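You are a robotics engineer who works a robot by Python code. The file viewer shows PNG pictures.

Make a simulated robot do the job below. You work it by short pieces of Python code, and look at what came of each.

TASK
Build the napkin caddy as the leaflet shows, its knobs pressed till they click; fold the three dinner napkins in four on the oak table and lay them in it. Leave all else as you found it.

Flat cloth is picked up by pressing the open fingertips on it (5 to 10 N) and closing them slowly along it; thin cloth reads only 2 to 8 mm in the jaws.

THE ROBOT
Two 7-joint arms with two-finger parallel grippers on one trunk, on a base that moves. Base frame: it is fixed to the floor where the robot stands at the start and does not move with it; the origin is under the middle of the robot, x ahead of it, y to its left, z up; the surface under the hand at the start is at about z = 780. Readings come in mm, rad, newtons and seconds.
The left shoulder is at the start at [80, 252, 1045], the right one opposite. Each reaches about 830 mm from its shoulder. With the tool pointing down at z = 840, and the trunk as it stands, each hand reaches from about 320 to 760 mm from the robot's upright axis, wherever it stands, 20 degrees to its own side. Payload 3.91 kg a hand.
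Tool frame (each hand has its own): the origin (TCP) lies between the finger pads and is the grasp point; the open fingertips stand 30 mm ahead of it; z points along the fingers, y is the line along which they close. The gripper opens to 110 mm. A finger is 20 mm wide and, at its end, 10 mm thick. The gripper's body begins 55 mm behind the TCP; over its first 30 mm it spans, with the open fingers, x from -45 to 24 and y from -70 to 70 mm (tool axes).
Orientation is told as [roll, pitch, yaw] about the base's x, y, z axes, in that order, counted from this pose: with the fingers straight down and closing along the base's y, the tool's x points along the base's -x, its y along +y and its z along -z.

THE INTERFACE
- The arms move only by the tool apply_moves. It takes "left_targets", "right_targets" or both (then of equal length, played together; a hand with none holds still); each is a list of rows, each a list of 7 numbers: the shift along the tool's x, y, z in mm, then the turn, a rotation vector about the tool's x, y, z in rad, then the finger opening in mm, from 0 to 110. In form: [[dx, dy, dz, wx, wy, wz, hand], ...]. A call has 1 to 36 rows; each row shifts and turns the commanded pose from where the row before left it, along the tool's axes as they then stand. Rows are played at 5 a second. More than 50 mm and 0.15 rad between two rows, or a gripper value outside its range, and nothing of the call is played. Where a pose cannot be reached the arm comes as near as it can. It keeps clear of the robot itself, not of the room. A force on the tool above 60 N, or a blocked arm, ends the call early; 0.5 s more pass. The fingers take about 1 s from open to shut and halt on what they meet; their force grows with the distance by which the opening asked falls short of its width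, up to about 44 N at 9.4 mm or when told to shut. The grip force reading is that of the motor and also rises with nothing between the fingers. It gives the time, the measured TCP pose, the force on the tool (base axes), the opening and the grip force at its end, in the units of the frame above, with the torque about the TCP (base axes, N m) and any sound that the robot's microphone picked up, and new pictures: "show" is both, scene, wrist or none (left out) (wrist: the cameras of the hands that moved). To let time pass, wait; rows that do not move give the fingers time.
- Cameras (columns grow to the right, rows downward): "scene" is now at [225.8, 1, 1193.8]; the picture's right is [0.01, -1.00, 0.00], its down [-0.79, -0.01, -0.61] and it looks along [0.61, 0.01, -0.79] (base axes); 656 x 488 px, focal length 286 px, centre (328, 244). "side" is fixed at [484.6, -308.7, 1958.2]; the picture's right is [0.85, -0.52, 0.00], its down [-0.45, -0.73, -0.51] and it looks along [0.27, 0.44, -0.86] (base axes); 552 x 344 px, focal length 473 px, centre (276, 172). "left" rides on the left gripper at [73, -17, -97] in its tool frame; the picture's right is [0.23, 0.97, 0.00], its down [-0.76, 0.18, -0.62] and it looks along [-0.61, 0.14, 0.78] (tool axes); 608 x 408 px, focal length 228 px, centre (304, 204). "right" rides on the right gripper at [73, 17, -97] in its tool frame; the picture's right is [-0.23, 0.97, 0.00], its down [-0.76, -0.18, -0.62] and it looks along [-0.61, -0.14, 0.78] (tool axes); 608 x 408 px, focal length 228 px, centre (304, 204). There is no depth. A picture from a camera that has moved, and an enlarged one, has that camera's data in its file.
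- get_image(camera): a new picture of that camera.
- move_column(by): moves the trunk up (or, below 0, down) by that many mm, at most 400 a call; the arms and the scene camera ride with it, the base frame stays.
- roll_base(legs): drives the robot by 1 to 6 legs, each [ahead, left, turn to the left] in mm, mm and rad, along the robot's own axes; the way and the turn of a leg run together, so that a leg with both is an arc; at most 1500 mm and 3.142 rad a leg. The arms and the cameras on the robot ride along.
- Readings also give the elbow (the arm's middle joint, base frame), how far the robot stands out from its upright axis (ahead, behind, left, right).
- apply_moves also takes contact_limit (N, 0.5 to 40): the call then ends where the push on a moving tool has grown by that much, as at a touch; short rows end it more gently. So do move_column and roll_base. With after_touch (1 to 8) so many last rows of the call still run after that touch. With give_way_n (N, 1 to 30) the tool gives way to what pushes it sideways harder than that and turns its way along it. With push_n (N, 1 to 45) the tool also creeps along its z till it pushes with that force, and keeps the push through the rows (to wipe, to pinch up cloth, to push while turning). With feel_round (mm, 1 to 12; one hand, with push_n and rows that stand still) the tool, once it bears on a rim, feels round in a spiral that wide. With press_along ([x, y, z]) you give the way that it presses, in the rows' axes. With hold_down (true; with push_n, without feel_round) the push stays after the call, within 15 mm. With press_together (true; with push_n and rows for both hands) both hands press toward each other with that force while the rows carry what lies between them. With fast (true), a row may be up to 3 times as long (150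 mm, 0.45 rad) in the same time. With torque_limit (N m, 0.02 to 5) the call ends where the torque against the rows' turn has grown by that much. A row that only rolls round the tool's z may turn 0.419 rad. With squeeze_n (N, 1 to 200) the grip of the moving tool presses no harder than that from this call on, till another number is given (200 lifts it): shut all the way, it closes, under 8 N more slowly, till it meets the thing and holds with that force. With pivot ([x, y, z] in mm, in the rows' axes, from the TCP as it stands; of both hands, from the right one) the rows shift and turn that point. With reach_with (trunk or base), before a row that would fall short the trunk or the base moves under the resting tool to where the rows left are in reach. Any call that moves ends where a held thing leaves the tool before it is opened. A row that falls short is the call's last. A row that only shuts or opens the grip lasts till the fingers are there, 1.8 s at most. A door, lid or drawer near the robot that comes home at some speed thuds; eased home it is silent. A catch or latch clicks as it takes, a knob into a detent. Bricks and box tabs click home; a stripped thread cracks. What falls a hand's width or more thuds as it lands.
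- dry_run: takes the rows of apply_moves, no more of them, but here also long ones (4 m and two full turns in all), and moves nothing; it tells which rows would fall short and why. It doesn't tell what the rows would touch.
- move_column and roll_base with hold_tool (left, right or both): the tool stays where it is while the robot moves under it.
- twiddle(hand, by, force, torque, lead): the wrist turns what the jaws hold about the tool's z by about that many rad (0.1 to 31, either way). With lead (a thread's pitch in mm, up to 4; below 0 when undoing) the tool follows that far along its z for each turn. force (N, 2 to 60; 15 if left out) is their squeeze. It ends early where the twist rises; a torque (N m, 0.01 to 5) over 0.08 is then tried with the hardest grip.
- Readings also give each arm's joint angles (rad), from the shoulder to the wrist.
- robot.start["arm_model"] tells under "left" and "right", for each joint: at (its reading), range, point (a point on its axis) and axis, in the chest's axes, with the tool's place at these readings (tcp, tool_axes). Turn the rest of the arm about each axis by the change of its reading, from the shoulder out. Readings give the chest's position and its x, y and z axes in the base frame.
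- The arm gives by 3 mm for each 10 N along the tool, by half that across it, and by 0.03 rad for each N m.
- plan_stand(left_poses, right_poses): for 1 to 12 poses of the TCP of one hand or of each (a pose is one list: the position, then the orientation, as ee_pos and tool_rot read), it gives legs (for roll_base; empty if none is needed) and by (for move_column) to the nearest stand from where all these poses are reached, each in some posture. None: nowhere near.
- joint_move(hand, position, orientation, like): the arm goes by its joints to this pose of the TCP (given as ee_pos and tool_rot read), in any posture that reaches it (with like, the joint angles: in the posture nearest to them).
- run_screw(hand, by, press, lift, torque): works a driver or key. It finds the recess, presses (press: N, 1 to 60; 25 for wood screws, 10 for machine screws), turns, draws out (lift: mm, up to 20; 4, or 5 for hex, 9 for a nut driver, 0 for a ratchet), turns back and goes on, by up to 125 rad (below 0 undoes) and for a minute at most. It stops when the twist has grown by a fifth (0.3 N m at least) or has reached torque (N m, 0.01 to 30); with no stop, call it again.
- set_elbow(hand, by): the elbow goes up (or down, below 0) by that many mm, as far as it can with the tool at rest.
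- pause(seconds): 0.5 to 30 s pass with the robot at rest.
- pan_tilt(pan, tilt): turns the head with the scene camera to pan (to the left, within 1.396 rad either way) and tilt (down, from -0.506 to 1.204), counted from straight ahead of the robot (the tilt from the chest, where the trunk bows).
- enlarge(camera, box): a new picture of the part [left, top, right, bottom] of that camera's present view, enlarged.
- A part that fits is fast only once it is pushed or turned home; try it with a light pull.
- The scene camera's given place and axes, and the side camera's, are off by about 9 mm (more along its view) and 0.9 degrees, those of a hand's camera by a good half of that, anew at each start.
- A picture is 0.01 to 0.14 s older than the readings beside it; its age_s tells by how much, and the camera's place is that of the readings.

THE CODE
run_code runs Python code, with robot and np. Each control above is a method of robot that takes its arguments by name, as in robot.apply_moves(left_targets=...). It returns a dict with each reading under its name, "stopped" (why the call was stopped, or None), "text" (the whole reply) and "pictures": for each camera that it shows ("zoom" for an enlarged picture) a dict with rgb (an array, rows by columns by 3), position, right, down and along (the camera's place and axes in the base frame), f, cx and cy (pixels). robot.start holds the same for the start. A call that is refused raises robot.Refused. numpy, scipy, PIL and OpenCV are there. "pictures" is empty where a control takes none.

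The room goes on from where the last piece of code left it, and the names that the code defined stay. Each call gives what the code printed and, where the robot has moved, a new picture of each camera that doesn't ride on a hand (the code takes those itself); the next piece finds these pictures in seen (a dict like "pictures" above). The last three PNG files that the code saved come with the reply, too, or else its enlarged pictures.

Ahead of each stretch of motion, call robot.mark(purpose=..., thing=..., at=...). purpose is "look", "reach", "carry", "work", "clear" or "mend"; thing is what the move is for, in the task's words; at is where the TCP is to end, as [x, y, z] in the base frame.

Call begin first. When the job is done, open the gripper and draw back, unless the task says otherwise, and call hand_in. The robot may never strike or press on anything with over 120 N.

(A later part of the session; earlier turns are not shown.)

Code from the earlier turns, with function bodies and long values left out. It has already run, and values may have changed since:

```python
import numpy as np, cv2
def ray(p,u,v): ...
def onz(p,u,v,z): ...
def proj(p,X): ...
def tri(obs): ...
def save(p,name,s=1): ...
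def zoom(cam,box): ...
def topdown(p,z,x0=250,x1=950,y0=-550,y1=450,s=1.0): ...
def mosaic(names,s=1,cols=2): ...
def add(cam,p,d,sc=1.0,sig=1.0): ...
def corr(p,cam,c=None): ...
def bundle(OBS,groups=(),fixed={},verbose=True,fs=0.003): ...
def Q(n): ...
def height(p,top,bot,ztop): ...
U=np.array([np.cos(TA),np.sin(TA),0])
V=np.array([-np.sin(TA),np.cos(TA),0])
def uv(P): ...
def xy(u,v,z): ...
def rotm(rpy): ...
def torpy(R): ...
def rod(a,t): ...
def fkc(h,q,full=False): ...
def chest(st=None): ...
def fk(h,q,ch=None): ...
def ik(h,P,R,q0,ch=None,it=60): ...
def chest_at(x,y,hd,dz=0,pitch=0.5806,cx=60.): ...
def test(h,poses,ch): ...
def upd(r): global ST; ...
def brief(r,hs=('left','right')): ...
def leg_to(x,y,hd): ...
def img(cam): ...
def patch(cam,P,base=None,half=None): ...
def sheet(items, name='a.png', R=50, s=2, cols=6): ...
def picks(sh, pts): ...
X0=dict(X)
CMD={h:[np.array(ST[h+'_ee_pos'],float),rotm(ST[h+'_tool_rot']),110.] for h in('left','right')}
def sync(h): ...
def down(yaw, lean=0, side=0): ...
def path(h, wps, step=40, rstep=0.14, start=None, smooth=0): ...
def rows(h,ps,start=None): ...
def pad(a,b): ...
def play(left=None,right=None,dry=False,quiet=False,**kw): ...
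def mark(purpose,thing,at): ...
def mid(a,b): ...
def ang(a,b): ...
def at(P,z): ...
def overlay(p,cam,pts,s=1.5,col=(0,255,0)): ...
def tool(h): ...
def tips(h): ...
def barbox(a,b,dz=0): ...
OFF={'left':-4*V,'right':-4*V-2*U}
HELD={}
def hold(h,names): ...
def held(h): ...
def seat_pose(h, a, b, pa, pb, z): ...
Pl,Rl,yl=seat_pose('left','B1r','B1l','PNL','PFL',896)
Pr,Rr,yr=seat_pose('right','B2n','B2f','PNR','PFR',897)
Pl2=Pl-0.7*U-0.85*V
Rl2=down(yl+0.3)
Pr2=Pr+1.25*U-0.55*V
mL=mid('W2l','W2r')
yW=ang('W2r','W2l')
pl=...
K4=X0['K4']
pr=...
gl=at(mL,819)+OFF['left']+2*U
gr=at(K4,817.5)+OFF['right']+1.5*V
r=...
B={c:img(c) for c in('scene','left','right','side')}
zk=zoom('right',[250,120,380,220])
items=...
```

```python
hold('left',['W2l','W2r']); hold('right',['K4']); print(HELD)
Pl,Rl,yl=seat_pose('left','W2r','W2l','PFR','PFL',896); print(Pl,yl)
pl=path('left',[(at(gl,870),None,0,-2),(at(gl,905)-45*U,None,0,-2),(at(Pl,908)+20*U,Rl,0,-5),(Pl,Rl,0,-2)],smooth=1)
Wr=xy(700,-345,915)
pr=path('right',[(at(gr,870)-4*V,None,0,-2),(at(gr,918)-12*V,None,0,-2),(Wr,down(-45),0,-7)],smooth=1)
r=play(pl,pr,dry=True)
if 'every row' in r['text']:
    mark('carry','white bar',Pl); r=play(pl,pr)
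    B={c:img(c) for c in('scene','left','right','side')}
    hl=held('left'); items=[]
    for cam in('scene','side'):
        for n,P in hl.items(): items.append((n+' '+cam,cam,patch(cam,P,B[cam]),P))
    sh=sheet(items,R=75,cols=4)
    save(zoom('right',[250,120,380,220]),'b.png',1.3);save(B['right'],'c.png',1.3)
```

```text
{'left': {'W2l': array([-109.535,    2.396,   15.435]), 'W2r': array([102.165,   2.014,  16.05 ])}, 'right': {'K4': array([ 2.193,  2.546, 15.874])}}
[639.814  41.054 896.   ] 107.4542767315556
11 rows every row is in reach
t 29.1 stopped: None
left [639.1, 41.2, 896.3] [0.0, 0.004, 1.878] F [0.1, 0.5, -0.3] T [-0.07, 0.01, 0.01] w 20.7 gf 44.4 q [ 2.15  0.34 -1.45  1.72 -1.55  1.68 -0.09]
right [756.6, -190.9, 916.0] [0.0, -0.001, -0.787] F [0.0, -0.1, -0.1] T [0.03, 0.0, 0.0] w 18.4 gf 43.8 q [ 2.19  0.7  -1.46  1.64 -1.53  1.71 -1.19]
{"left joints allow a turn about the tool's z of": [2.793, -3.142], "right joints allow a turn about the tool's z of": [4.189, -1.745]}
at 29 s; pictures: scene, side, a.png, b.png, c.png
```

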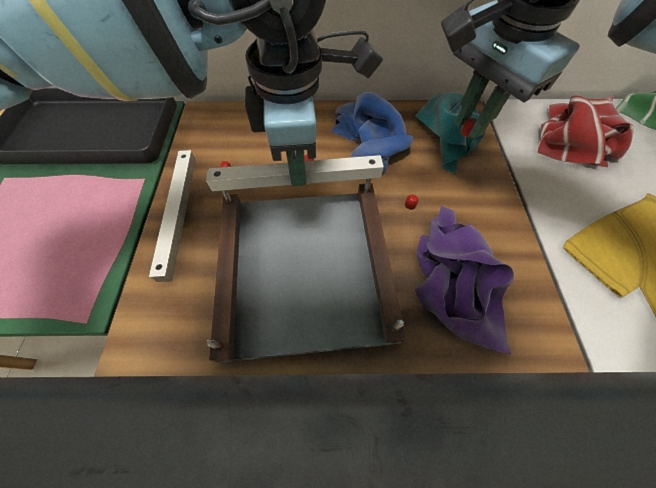

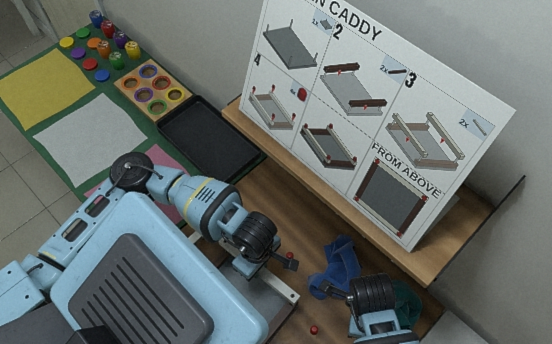

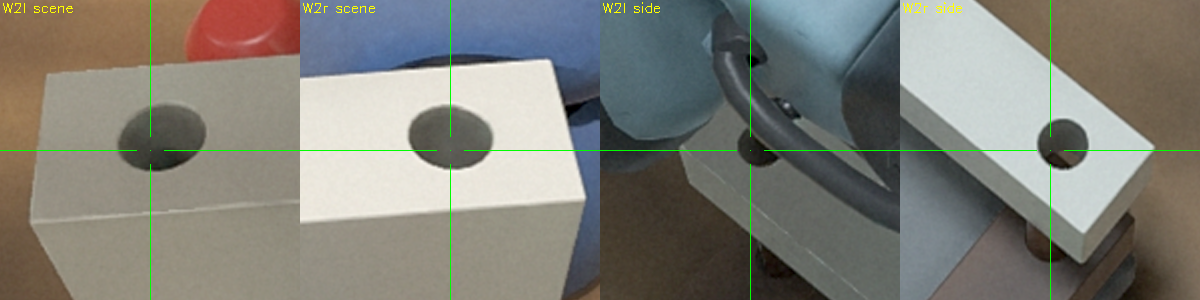

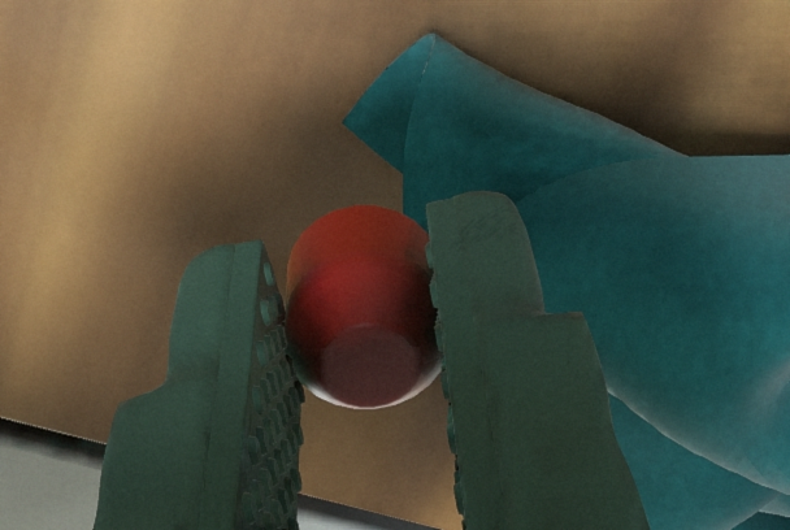

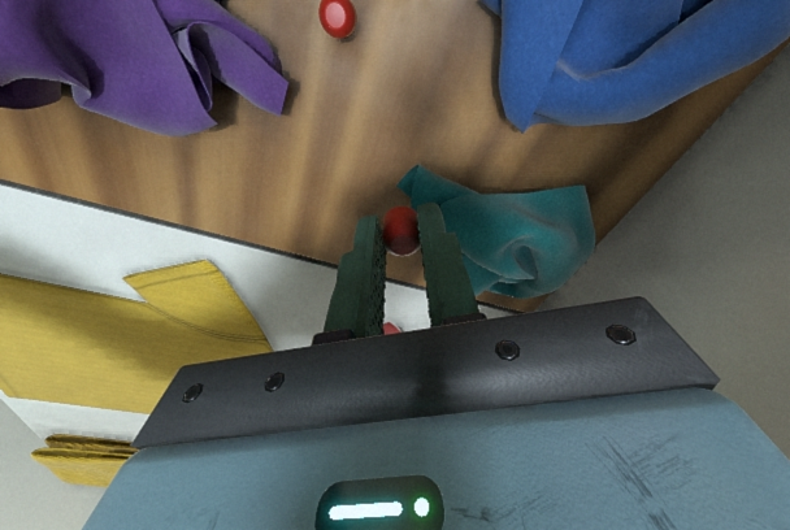

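```python
ob=picks(sh,[(162,137),(451,137),(1063,144)])
qq=lambda o:(corr(o[1],o[0]),o[3],o[4])
Pr_,e=tri([qq(ob[1]),qq(ob[2])]); print(Pr_,e,hl['W2r'])
dz=Pr_[2]-hl['W2r'][2]
Pl_=onz(*qq(ob[0]),hl['W2l'][2]+dz)
er,el=Pr_-X0['PFR'],Pl_-X0['PFL']; print(uv(er),uv(el))
def fix(Ma,Mb,pa,pb):
    d1=Mb-Ma;d2=X0[pb]-X0[pa]
    return at(mid(pa,pb)-(Ma+Mb)/2,0),np.degrees(np.arctan2(d2[1],d2[0])-np.arctan2(d1[1],d1[0]))
dP,dy=fix(Pr_,Pl_,'PFR','PFL'); print(dP,dy)
if np.linalg.norm(dP)<5 and abs(dz)<3:
    P2=Pl+dP; mark('carry','white bar',at(P2,855))
    r=play(path('left',[(at(P2,893),down(yl+dy),0),(at(P2,880),None,0,-4),(at(P2,859),None,0,-2),(at(P2,855),None,0,-2)]),contact_limit=8)
    save(zoom('scene',[190,120,410,260]),'a.png',1.5)
```

```text
[671.061 -56.839 879.609] [np.float64(0.14496322323746932), np.float64(0.14496322323737806)] [668.094 -56.852 880.659]
[ 2.483 -0.145 26.725] [ 1.908 -0.521 26.495]
[-2.216 -0.136  0.   ] -0.1646624736963586
t 31.6 stopped: None
left [636.9, 41.3, 859.1] [0.002, 0.004, 1.869] F [-2.1, 0.1, 6.4] T [-0.02, 0.17, 0.01] w 20.7 gf 44.0 q [ 2.09  0.34 -1.49  1.73 -1.61  1.63 -0.1 ]
{"left joints allow a turn about the tool's z of": [2.793, -3.142]}
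at 32 s; pictures: scene, side, a.png
```

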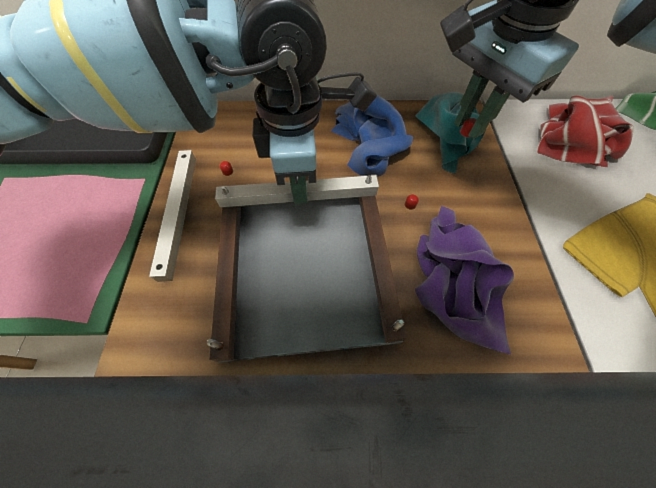

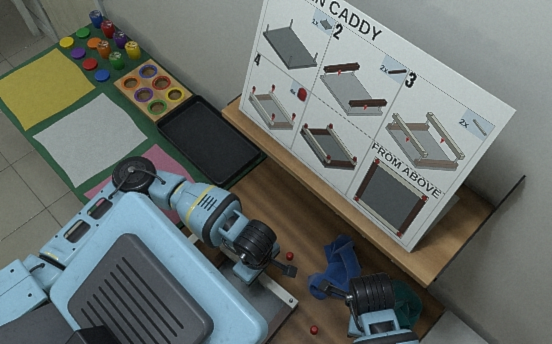

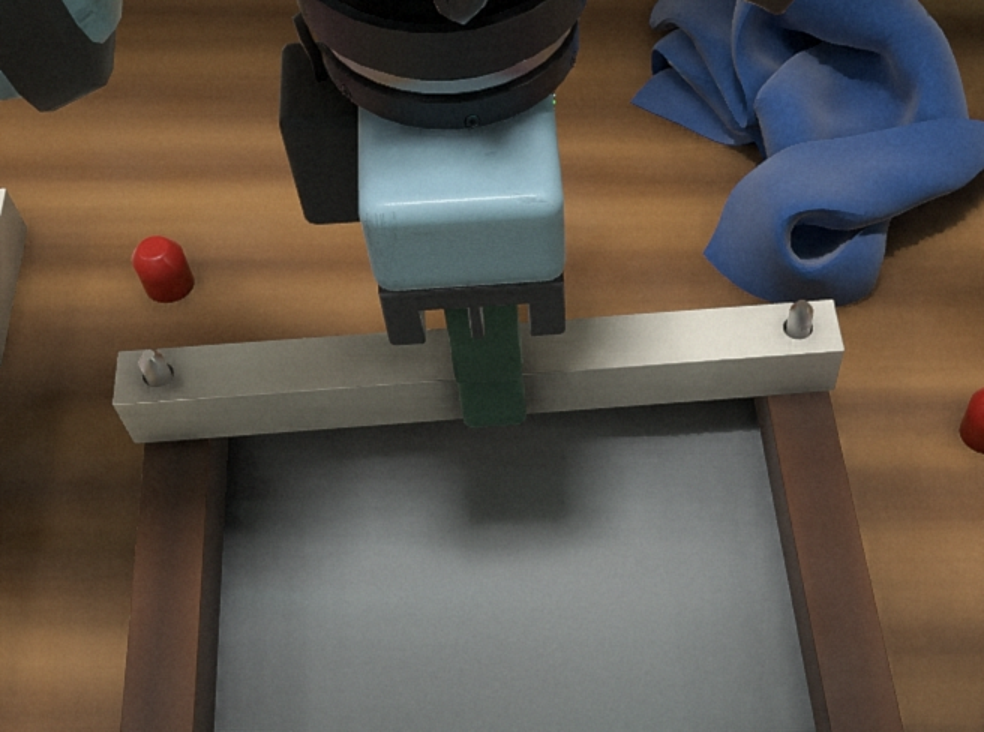

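```python
mark('clear','white bar',at(P2,900))
r=play(path('left',[(None,None,44,-3),(at(P2,898),None,44,-2)]),quiet=True)
mL=mid('W1n','W1f'); yW=ang('W1n','W1f'); print(mL,yW)
gl=at(mL,819)+OFF['left']+1.5*V
pl=path('left',[(at(gl,900)-25*V,down(yW+12),44,-9),(at(gl,850),down(yW),44,-2)],smooth=1)
r=play(pl,dry=True)
if 'every row' in r['text']:
    mark('reach','white bar',gl); r=play(pl)
    B={c:img(c) for c in('scene','left')}
    save(overlay(B['left'],'left',tips('left')+[barbox('W1n','W1f')]),'a.png')
    save(overlay(zoom('scene',[40,120,280,300]),'scene',tips('left')+[barbox('W1n','W1f')],1.5),'c.png')
    Pn=at(mid('PNL','PNR'),896)
    play(path('left',[(at(gl,900),None,0),(Pn,down(107.5),0),(at(Pn,856),None,0)]),dry=True)
```

```text
[588.313 240.158 803.542] 15.78918646443873
12 rows every row is in reach
t 36.6 stopped: None
left [588.9, 238.3, 850.5] [0.0, 0.0, 0.274] F [0.2, -0.2, -0.1] T [0.01, 0.03, -0.02] w 43.9 gf 0.1 q [ 2.02  0.91 -1.43  1.98 -1.63  1.64 -2.02]
{"left joints allow a turn about the tool's z of": [0.873, -4.887]}
15 rows every row is in reach
at 37 s; pictures: scene, side, a.png, c.png
```

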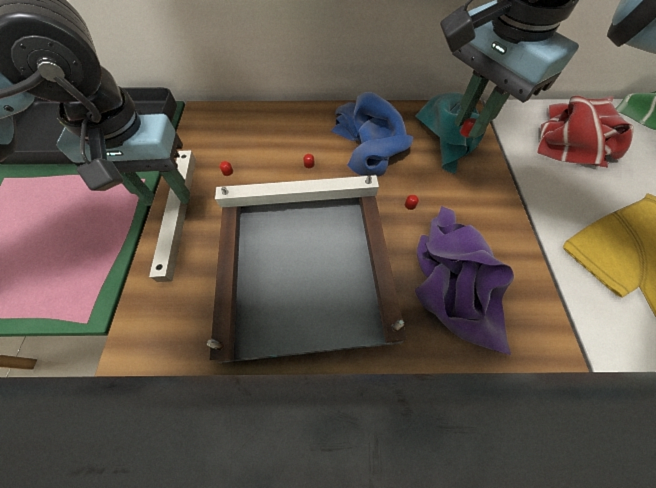

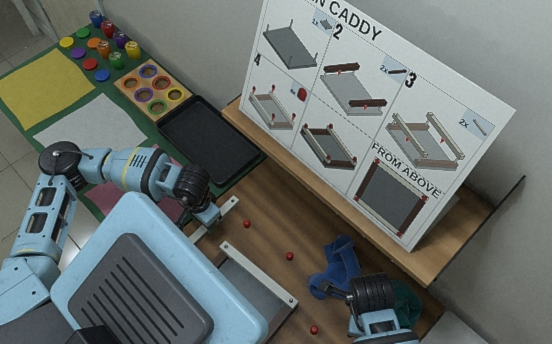

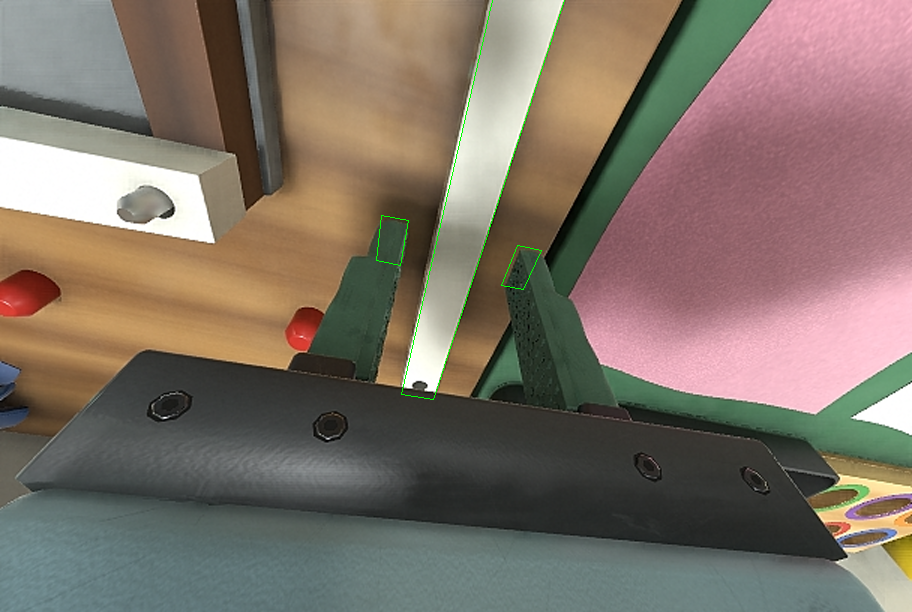

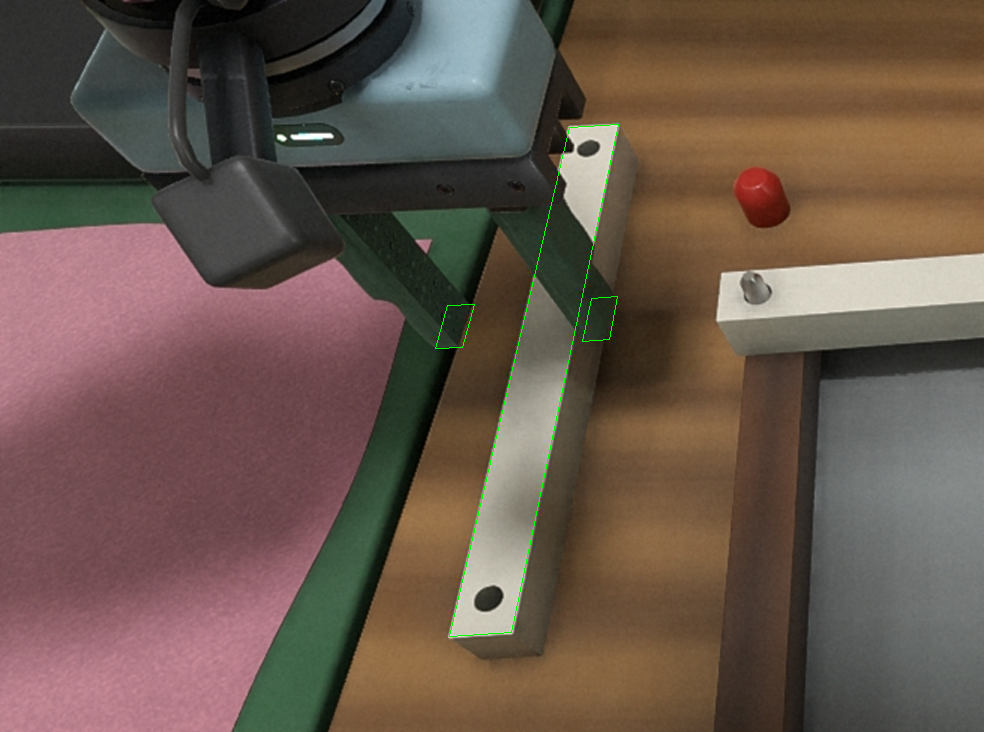

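```python
r=play(path('left',[(gl,None,44,-2)]),contact_limit=8,quiet=True); assert not r['stopped']
r=play(path('left',[(None,None,0)]))
hold('left',['W1n','W1f']); print(HELD['left'])
Pl,Rl,yl=seat_pose('left','W1n','W1f','PNR','PNL',897); print(Pl,yl)
pl=path('left',[(at(gl,875),None,0,-2),(at(gl,910)-20*V-10*U,down(yW+8),0,-1),(xy(500,-60,912),down(75),0,-7),(at(Pl,908)+8*U,Rl,0,-5),(Pl,Rl,0,-2)],smooth=1)
r=play(pl,dry=True)
if 'every row' in r['text']:
    mark('carry','white bar',Pl); r=play(pl)
    B={c:img(c) for c in('scene','left','right','side')}
    hl=held('left'); items=[]
    for cam in('scene',):
        for n,P in hl.items(): items.append((n+' '+cam,cam,patch(cam,P,B[cam]),P))
    sh=sheet(items,R=100,cols=2)
    save(B['left'],'b.png',1.3)
```

```text
t 39.0 stopped: None
left [589.0, 237.9, 819.5] [0.0, 0.0, 0.278] F [0.3, 0.7, -0.2] T [-0.05, 0.02, 0.0] w 20.7 gf 44.0 q [ 1.96  0.9  -1.45  1.97 -1.69  1.59 -2.02]
{'left_mean force': [0.15, 0.29, -0.02], 'right_mean force': [-0.08, 0.13, -0.49], "left joints allow a turn about the tool's z of": [0.873, -5.061]}
{'W1n': array([105.78 ,   2.616,  15.968]), 'W1f': array([-105.699,    2.103,   15.948])}
[436.879 -19.255 897.   ] 107.69556123353951
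17 rows every row is in reach
t 42.9 stopped: None
left [437.1, -19.5, 898.1] [0.003, -0.002, 1.874] F [-0.4, 0.2, -0.7] T [0.01, -0.05, 0.01] w 20.7 gf 44.1 q [ 2.22  0.24 -1.48  2.33 -1.44  1.6   0.62]
{"left joints allow a turn about the tool's z of": [3.665, -2.443]}
at 43 s; pictures: scene, side, a.png, b.png
```

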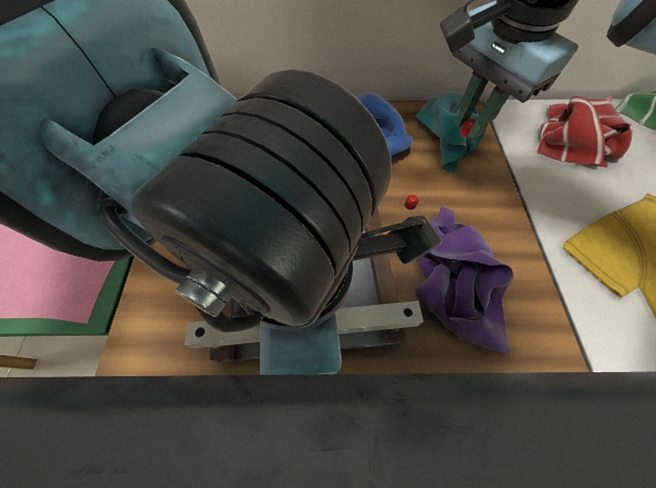

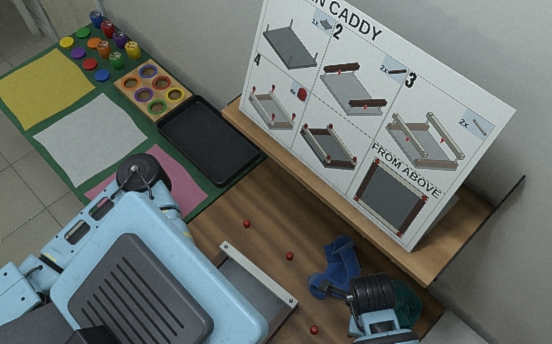

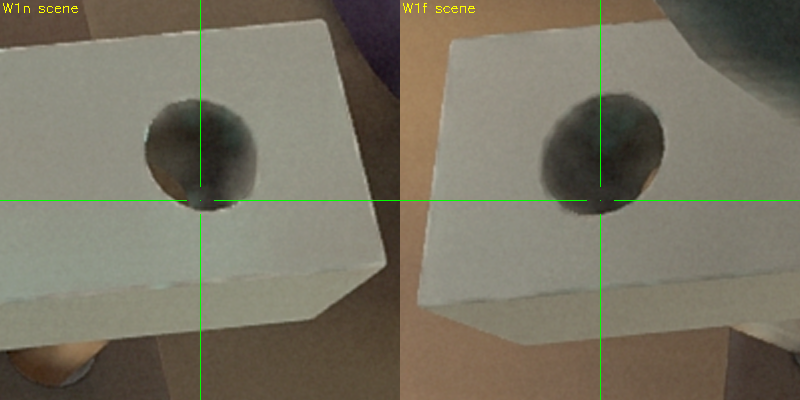

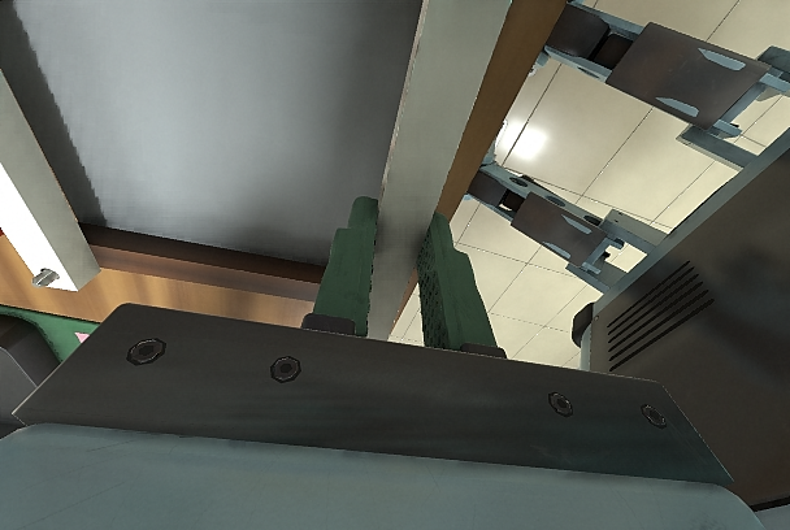

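```python
ob=picks(sh,[(201,155),(603,153)])
Ma=onz(*qq(ob[0]),hl['W1n'][2]); Mb=onz(*qq(ob[1]),hl['W1f'][2]); print(np.linalg.norm(Ma-Mb))
dP,dy=fix(Ma,Mb,'PNR','PNL'); print(dP,dy)
P2=Pl+dP; mark('carry','white bar',at(P2,856))
r=play(path('left',[(at(P2,894),down(yl+dy),0),(at(P2,880),None,0,-4),(at(P2,860),None,0,-2),(at(P2,856),None,0,-2)]),contact_limit=8)
save(zoom('scene',[180,240,440,380]),'a.png',1.5)
```

```text
212.62636273302687
[-3.956 -0.552  0.   ] 0.32999518589129473
t 45.4 stopped: None
left [433.2, -19.8, 858.0] [0.003, 0.009, 1.883] F [0.0, 0.4, 2.0] T [-0.26, -0.11, 0.01] w 20.7 gf 44.4 q [ 2.17  0.24 -1.58  2.36 -1.56  1.55  0.65]
{"left joints allow a turn about the tool's z of": [3.665, -2.269]}
at 45 s; pictures: scene, side, a.png
```

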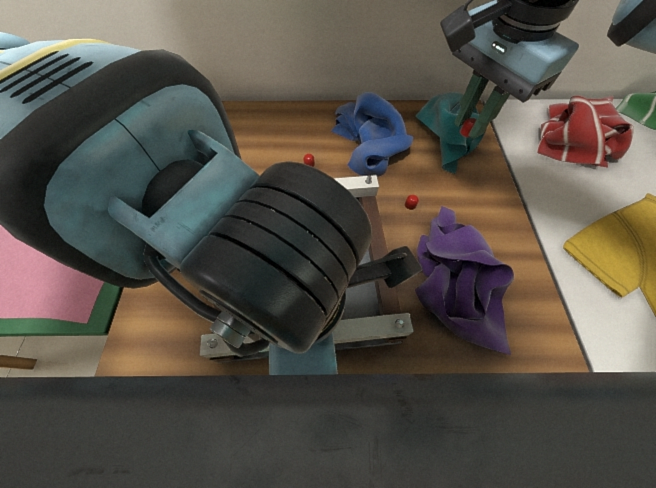

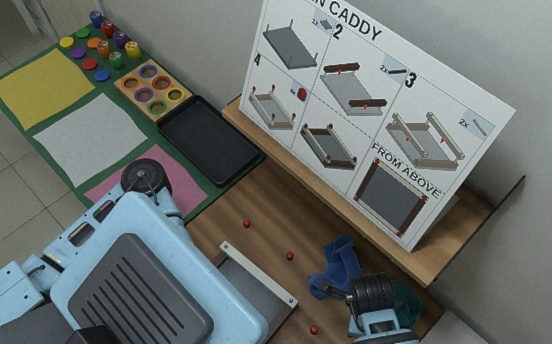

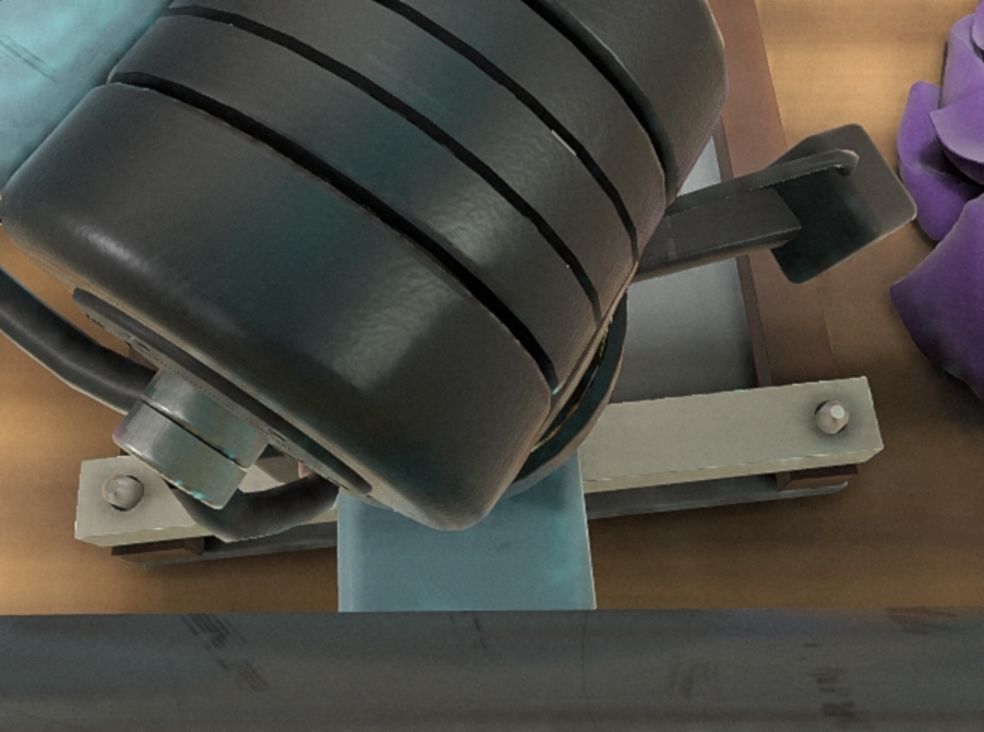

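```python
mark('clear','white bar',at(P2,900))
r=play(path('left',[(None,None,44,-3),(at(P2,898),None,44,-2)]),quiet=True)
K1=X0['K1']
pl=path('left',[(at(K1,905)-40*U-15*V+OFF['left'],down(45),44,-8),(at(K1,860)+OFF['left'],down(30),44,-3)],smooth=1)
Rk=down(-30); hr_=at(X0['PFR'],918)-at(Rk@HELD['right']['K4'],0)
pr=path('right',[(hr_,Rk,0,-9)])
r=play(pl,pr,dry=True)
if 'every row' in r['text']:
    mark('carry','knob',hr_); r=play(pl,pr)
    B={c:img(c) for c in('scene','left','right','side')}
    zr=zoom('right',[255,105,375,205]); zl=patch('left',K1,B['left'],70)
    save(overlay(zr,'right',[X0['PFR'],held('right')['K4']]),'a.png')
    save(overlay(zl,'left',[K1]+tips('left')),'b.png')
    items=[(n+' '+cam,cam,patch(cam,X0[n],B[cam]),X0[n]) for cam,n in(('scene','K1'),('scene','K3'),('scene','PFL'),('scene','PFR'),('scene','PNL'),('scene','PNR'))]
    sh=sheet(items,'c.png')
```

```text
11 rows every row is in reach
t 49.9 stopped: None
left [691.4, 189.7, 860.2] [0.0, -0.004, 0.522] F [0.1, -0.2, -0.1] T [0.0, 0.02, -0.02] w 43.9 gf 0.2 q [ 2.09  0.58 -1.48  1.56 -1.62  1.63 -1.86]
right [669.0, -60.5, 918.6] [0.0, -0.002, -0.524] F [-0.1, 0.0, -0.3] T [0.0, -0.01, -0.01] w 18.4 gf 44.1 q [ 2.19  0.4  -1.44  1.73 -1.51  1.71 -1.07]
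{"left joints allow a turn about the tool's z of": [1.047, -4.887], "right joints allow a turn about the tool's z of": [4.014, -1.92]}
at 50 s; pictures: scene, side, a.png, b.png, c.png
```

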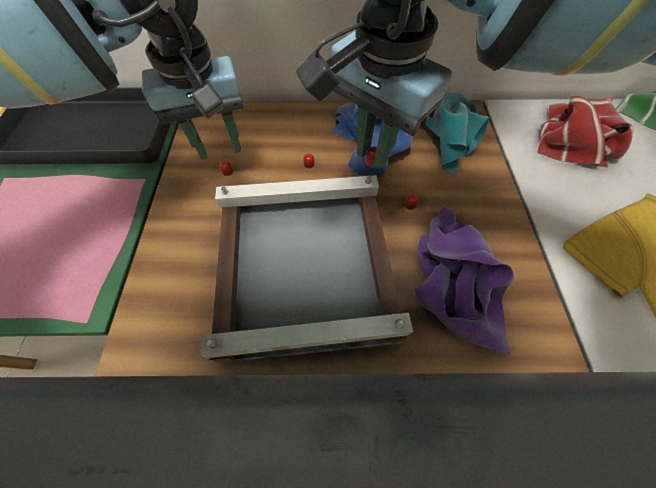

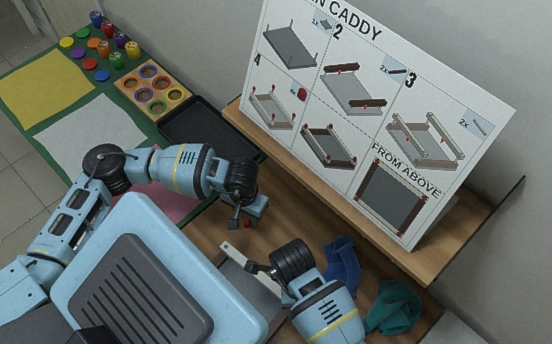

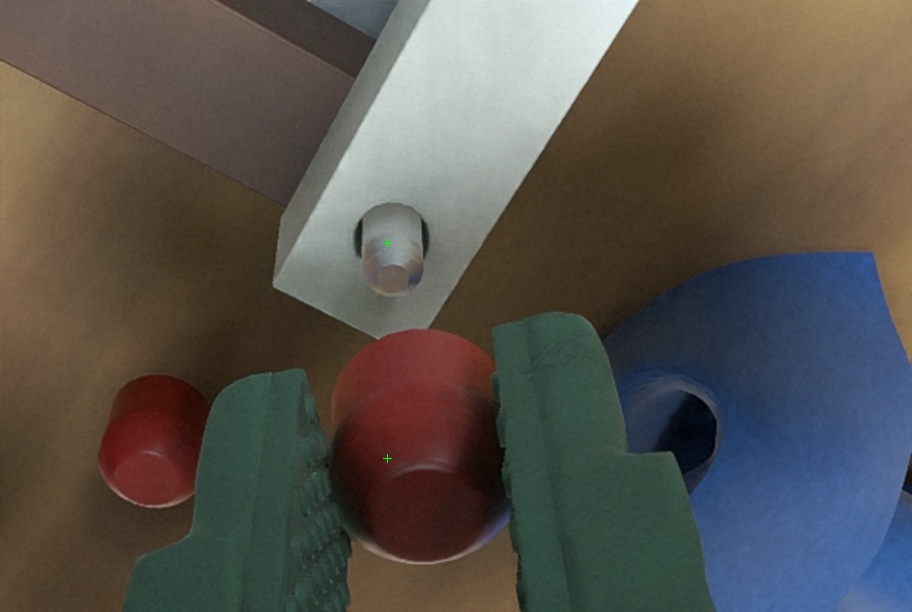

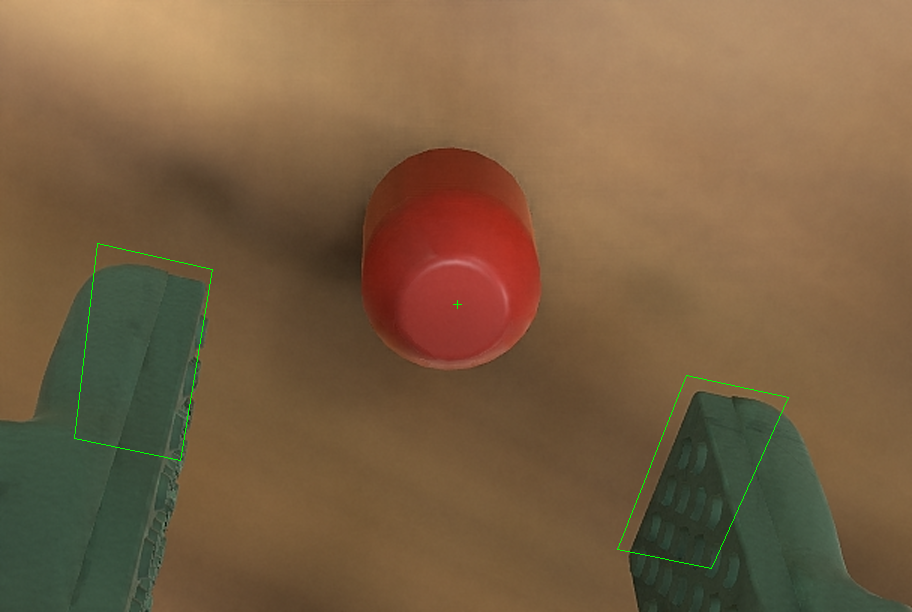

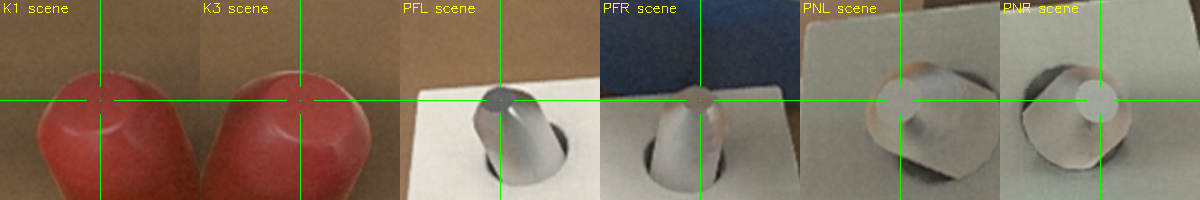

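```python
def circ(P,r,R=np.eye(3)): t=np.linspace(0,2*np.pi,40); return np.array(P)+(np.c_[np.cos(t),np.sin(t),0*t]*r)@R.T
def knobwire(T,r=9.6): return [circ(T,5.6),circ(T-np.array([0,0,6.5]),r),circ(T-np.array([0,0,19.4]),r)]
q=corr(zr,'right'); P,R=tool('right')
Kt=onz(q,423.5/1.5,508.5/1.5,held('right')['K4'][2]); Pt=onz(q,393.5/1.5,277.5/1.5,852.9)
print('knob',Kt,'post',Pt,'need',Pt-Kt, 'knob in tool',R.T@(Kt-P))
save(overlay(zr,'right',knobwire(Kt)+[circ(at(Pt,840.5),5),circ(at(Pt,840.5),3.75),circ(Pt,2)]),'a.png')
zs=patch('scene',at(X0['PFR'],885),B['scene'])
save(overlay(zs,'scene',knobwire(at(X0['PFR']+Kt-Pt,Kt[2]))+[circ(X0['PFR'],2)]),'b.png')
q=corr(zl,'left'); Kl=onz(q,454.5/1.5,311.5/1.5,802.4); print(Kl,K1)
save(overlay(zl,'left',knobwire(Kl)),'c.png')
```

```text
knob [675.154 -58.667 902.722] post [672.5   -59.821 852.9  ] need [ -2.654  -1.154 -49.822] knob in tool [-4.379  4.666 15.887]
[691.388 193.886 802.4  ] [690.575 193.596 802.397]
at 50 s; pictures: a.png, b.png, c.png
```

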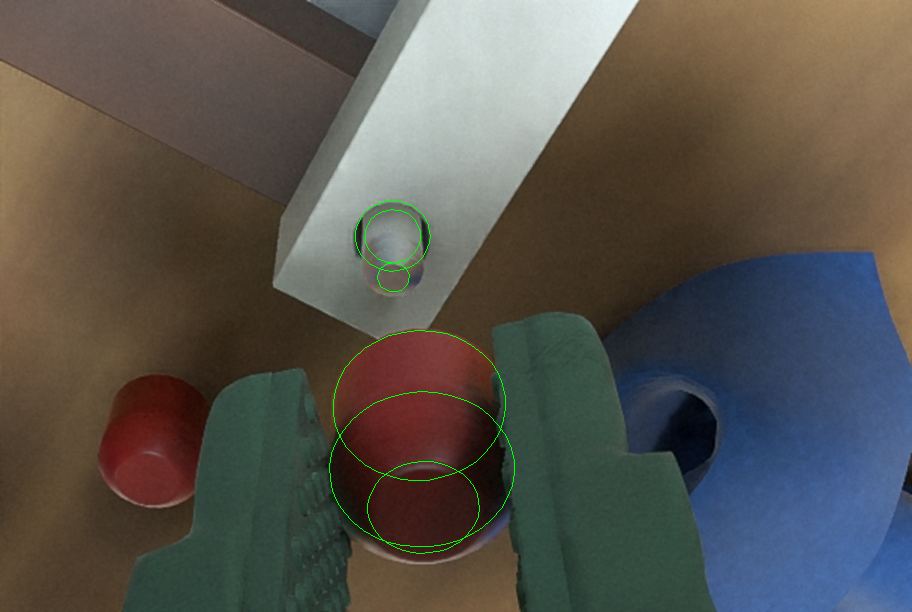

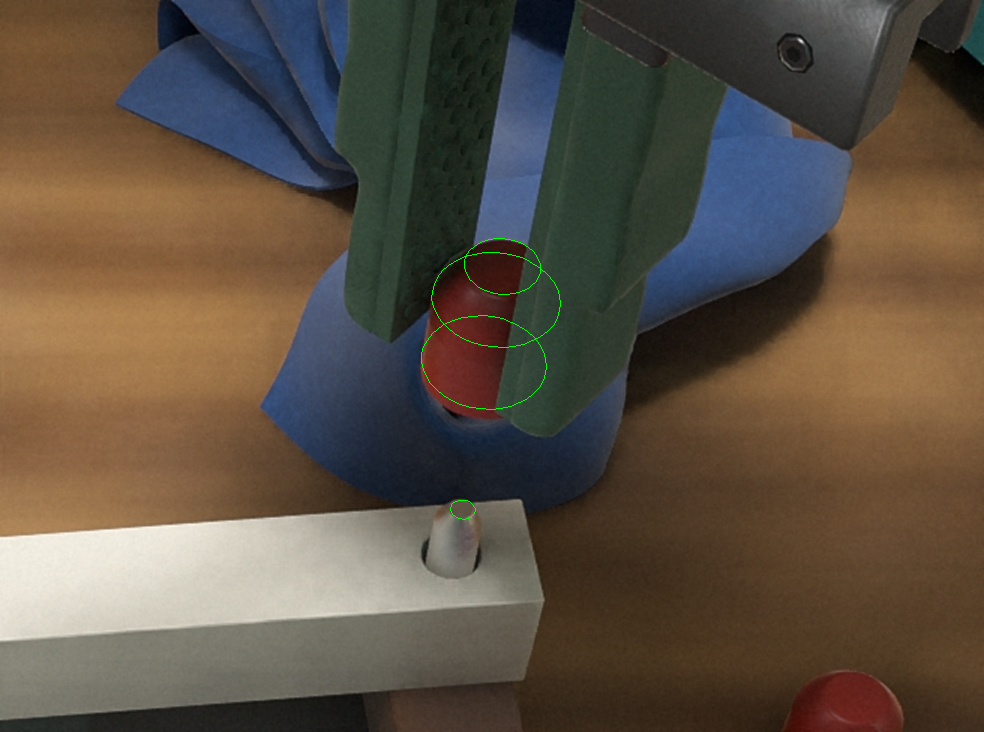

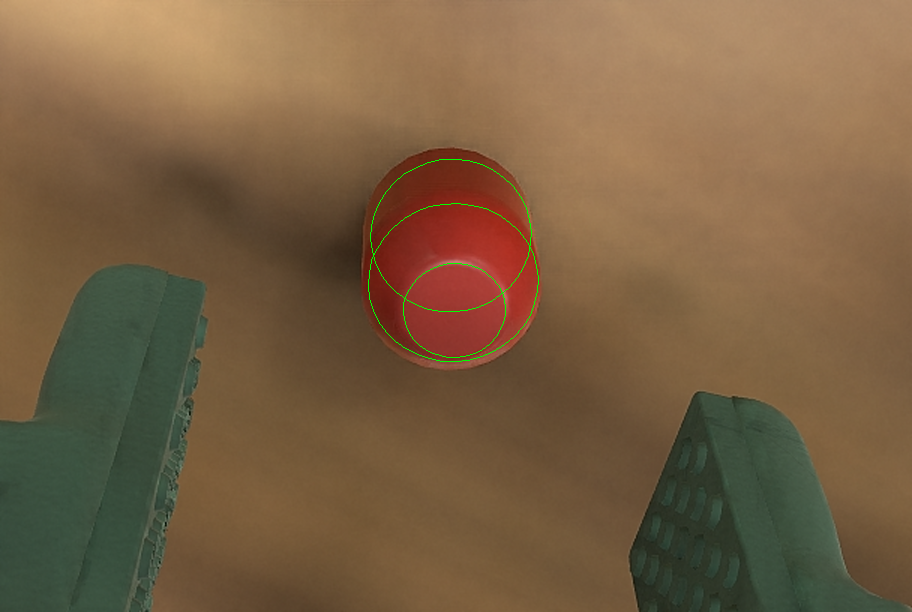

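```python
def knobwire(T,r=10.0): return [circ(T,5.8),circ(T-np.array([0,0,5.5]),r),circ(T-np.array([0,0,21.3]),r)]
P2=at(CMD['right'][0],0)+[-3.1,-0.7,0]; gl=np.array([690.6,193.3,816.5])
mark('carry','knob',at(P2,878))
r=play(path('left',[(at(gl,835),None,40,-2)]),path('right',[(at(P2,895),None,0,-2)]),quiet=True)
r=play(path('left',[(gl,None,40,-6)]),path('right',[(at(P2,877),None,0,-6)]),contact_limit=6)
save(zoom('right',[255,105,375,205]),'a.png'); save(patch('scene',at(X0['PFR'],860)),'b.png'); save(zoom('left',[235,105,375,215]),'c.png')
```

```text
t 52.8 stopped: stopped in row 6 (right hand): the force on the tool changed by as much as was asked; the commanded pose now lies on the row's line, as far along as the tool got
left [690.6, 193.0, 817.9] [0.002, -0.002, 0.522] F [0.0, 0.1, 0.0] T [-0.02, -0.01, -0.01] w 39.8 gf 0.1 q [ 2.04  0.59 -1.53  1.55 -1.66  1.55 -1.87]
right [665.2, -60.7, 880.2] [0.003, 0.0, -0.525] F [-0.1, -0.1, -0.2] T [0.12, 0.0, 0.04] w 18.4 gf 44.7 q [ 2.14  0.42 -1.49  1.76 -1.56  1.64 -1.06]
{"left joints allow a turn about the tool's z of": [1.047, -4.887], "right joints allow a turn about the tool's z of": [4.014, -1.92], 'heard': 'snap', 'stopped in row 6 (right hand)': "the force on the tool changed by as much as was asked; the commanded pose now lies on the row's line, as far along as the tool got"}
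at 53 s; pictures: scene, side, a.png, b.png, c.png
```

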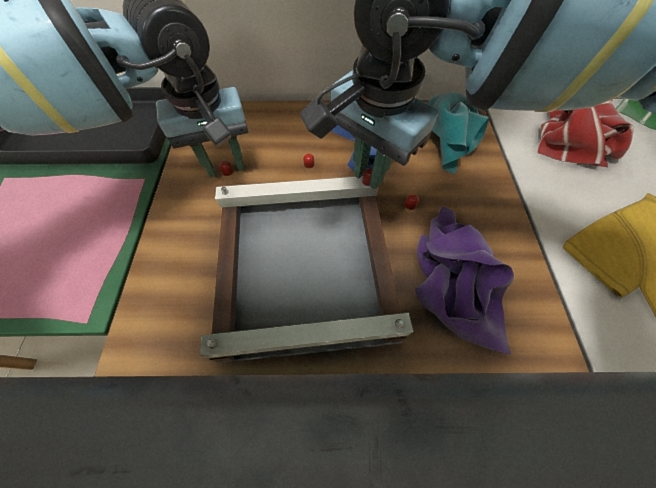

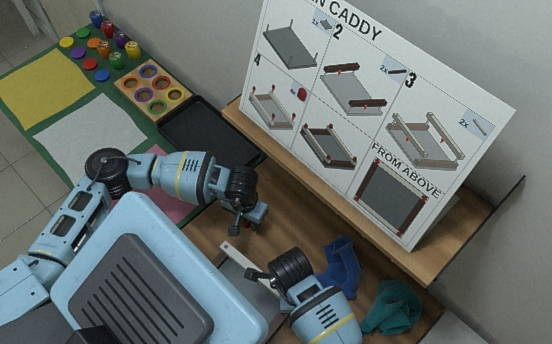

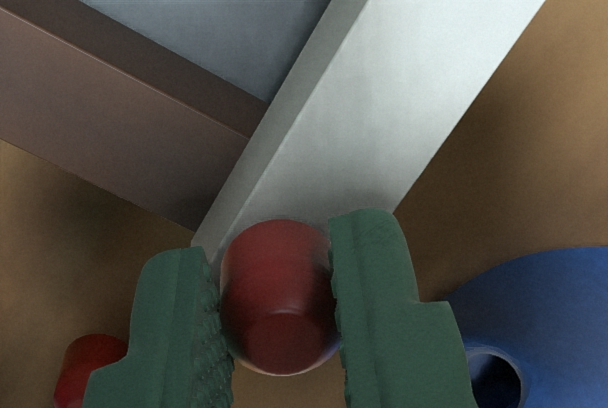

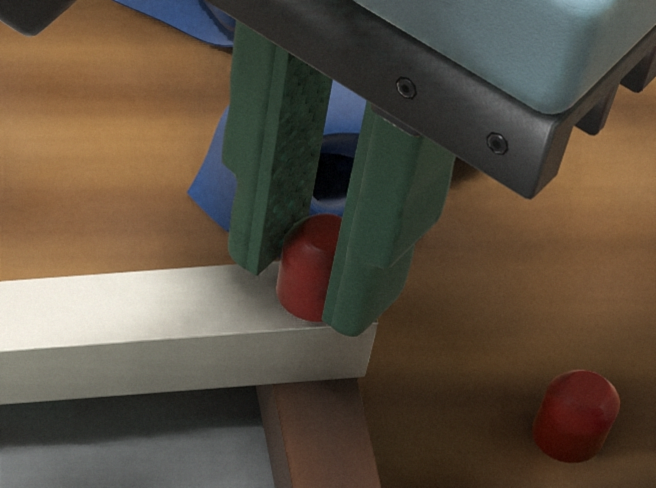

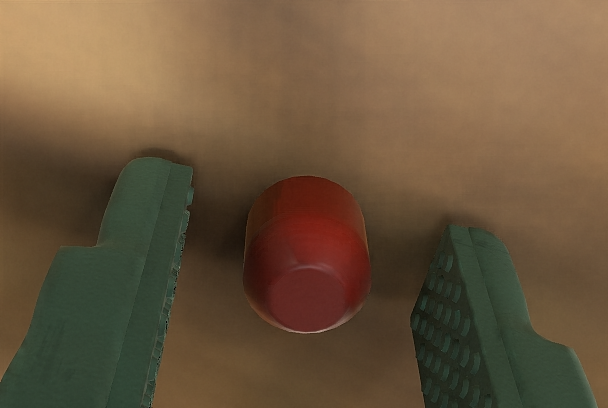

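```python
mark('work','knob',at(P2,877))
r=play(path('left',[(None,None,0,-3)]),path('right',[(at(P2,874.5),None,0,-3)]))
r=play(right=path('right',[(at(P2,882.5),None,0,-4)]))
```

```text
t 53.9 stopped: None
left [690.0, 192.9, 818.0] [0.0, -0.002, 0.522] F [-0.1, 0.0, 0.0] T [0.0, -0.01, 0.0] w 18.7 gf 43.6 q [ 2.04  0.59 -1.53  1.55 -1.66  1.55 -1.87]
right [665.2, -60.8, 880.2] [0.007, 0.002, -0.525] F [-3.2, 0.2, 10.1] T [0.14, 0.0, -0.02] w 18.4 gf 44.0 q [ 2.14  0.42 -1.49  1.76 -1.57  1.64 -1.06]
{"left joints allow a turn about the tool's z of": [1.047, -4.887], "right joints allow a turn about the tool's z of": [4.014, -1.92]}
t 55.0 stopped: None
right [665.4, -60.8, 880.2] [0.005, 0.004, -0.525] F [-2.4, 2.5, -6.7] T [0.25, 0.02, -0.03] w 18.4 gf 44.0 q [ 2.14  0.42 -1.49  1.76 -1.56  1.64 -1.06]
{"right joints allow a turn about the tool's z of": [4.014, -1.92]}
at 55 s; pictures: scene, side
```

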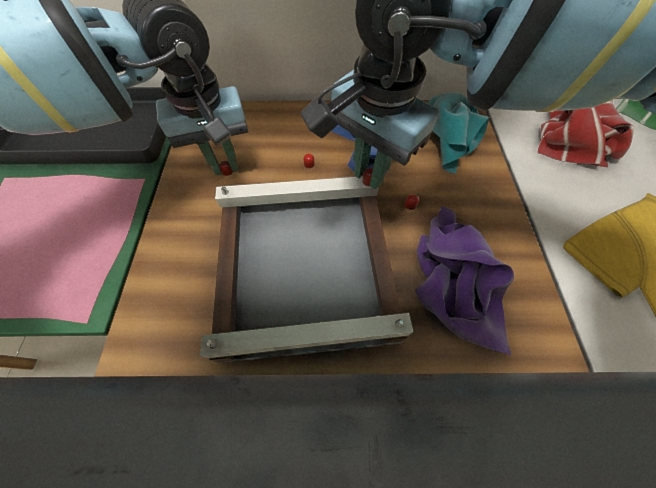

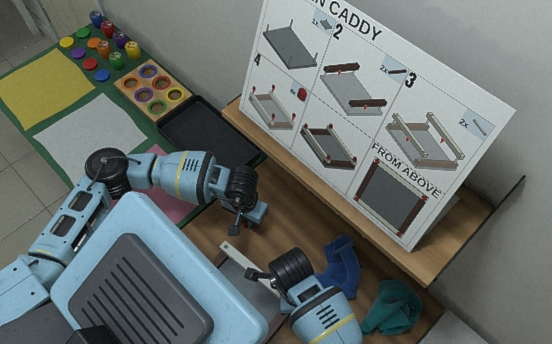

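```python
hold('left',['K1'])
mark('clear','knob',at(P2,915))
r=play(right=path('right',[(at(P2,880.5),None,40,-3)]),quiet=True)
K3=X0['K3']; gr=at(K3,817.5)+OFF['right']+1.5*V
pr=path('right',[(at(P2,912),None,40,-1),(at(gr,905),down(-55),40,-4),(at(gr,858),None,40,-2)],smooth=1)
Rk=down(30); hl_=at(X0['PFL'],918)-at(Rk@HELD['left']['K1'],0)
pl=path('left',[(at(gl,900),None,0,-2),(at(hl_,920)+[20,10,0],Rk,0,-3),(hl_,Rk,0,-2)],smooth=1)
mark('carry','knob',hl_); r=play(pl,pr)
B={c:img(c) for c in('scene','left','right','side')}
zl=zoom('left',[245,105,365,205]); zr=zoom('right',[235,105,395,215]); zs=patch('scene',at(X0['PFL'],885),B['scene'])
save(overlay(zl,'left',knobwire(held('left')['K1'])+[circ(X0['PFL'],2)]),'a.png')
save(overlay(zs,'scene',knobwire(held('left')['K1'])+[circ(X0['PFL'],2)]),'b.png')
save(overlay(zr,'right',knobwire(K3)),'c.png')
```

```text
t 58.5 stopped: None
left [605.9, 145.7, 917.8] [-0.004, 0.005, 0.522] F [0.1, 0.1, -0.2] T [-0.01, 0.01, 0.0] w 18.7 gf 44.1 q [ 2.19  0.65 -1.43  1.92 -1.48  1.71 -1.56]
right [684.3, -136.1, 858.2] [0.0, -0.002, -0.962] F [-0.1, -0.1, 0.3] T [0.01, -0.02, 0.0] w 40.5 gf 0.1 q [ 2.09  0.63 -1.49  1.86 -1.61  1.63 -0.74]
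{"left joints allow a turn about the tool's z of": [1.396, -4.538], "right joints allow a turn about the tool's z of": [3.665, -2.269]}
at 59 s; pictures: scene, side, a.png, b.png, c.png
```

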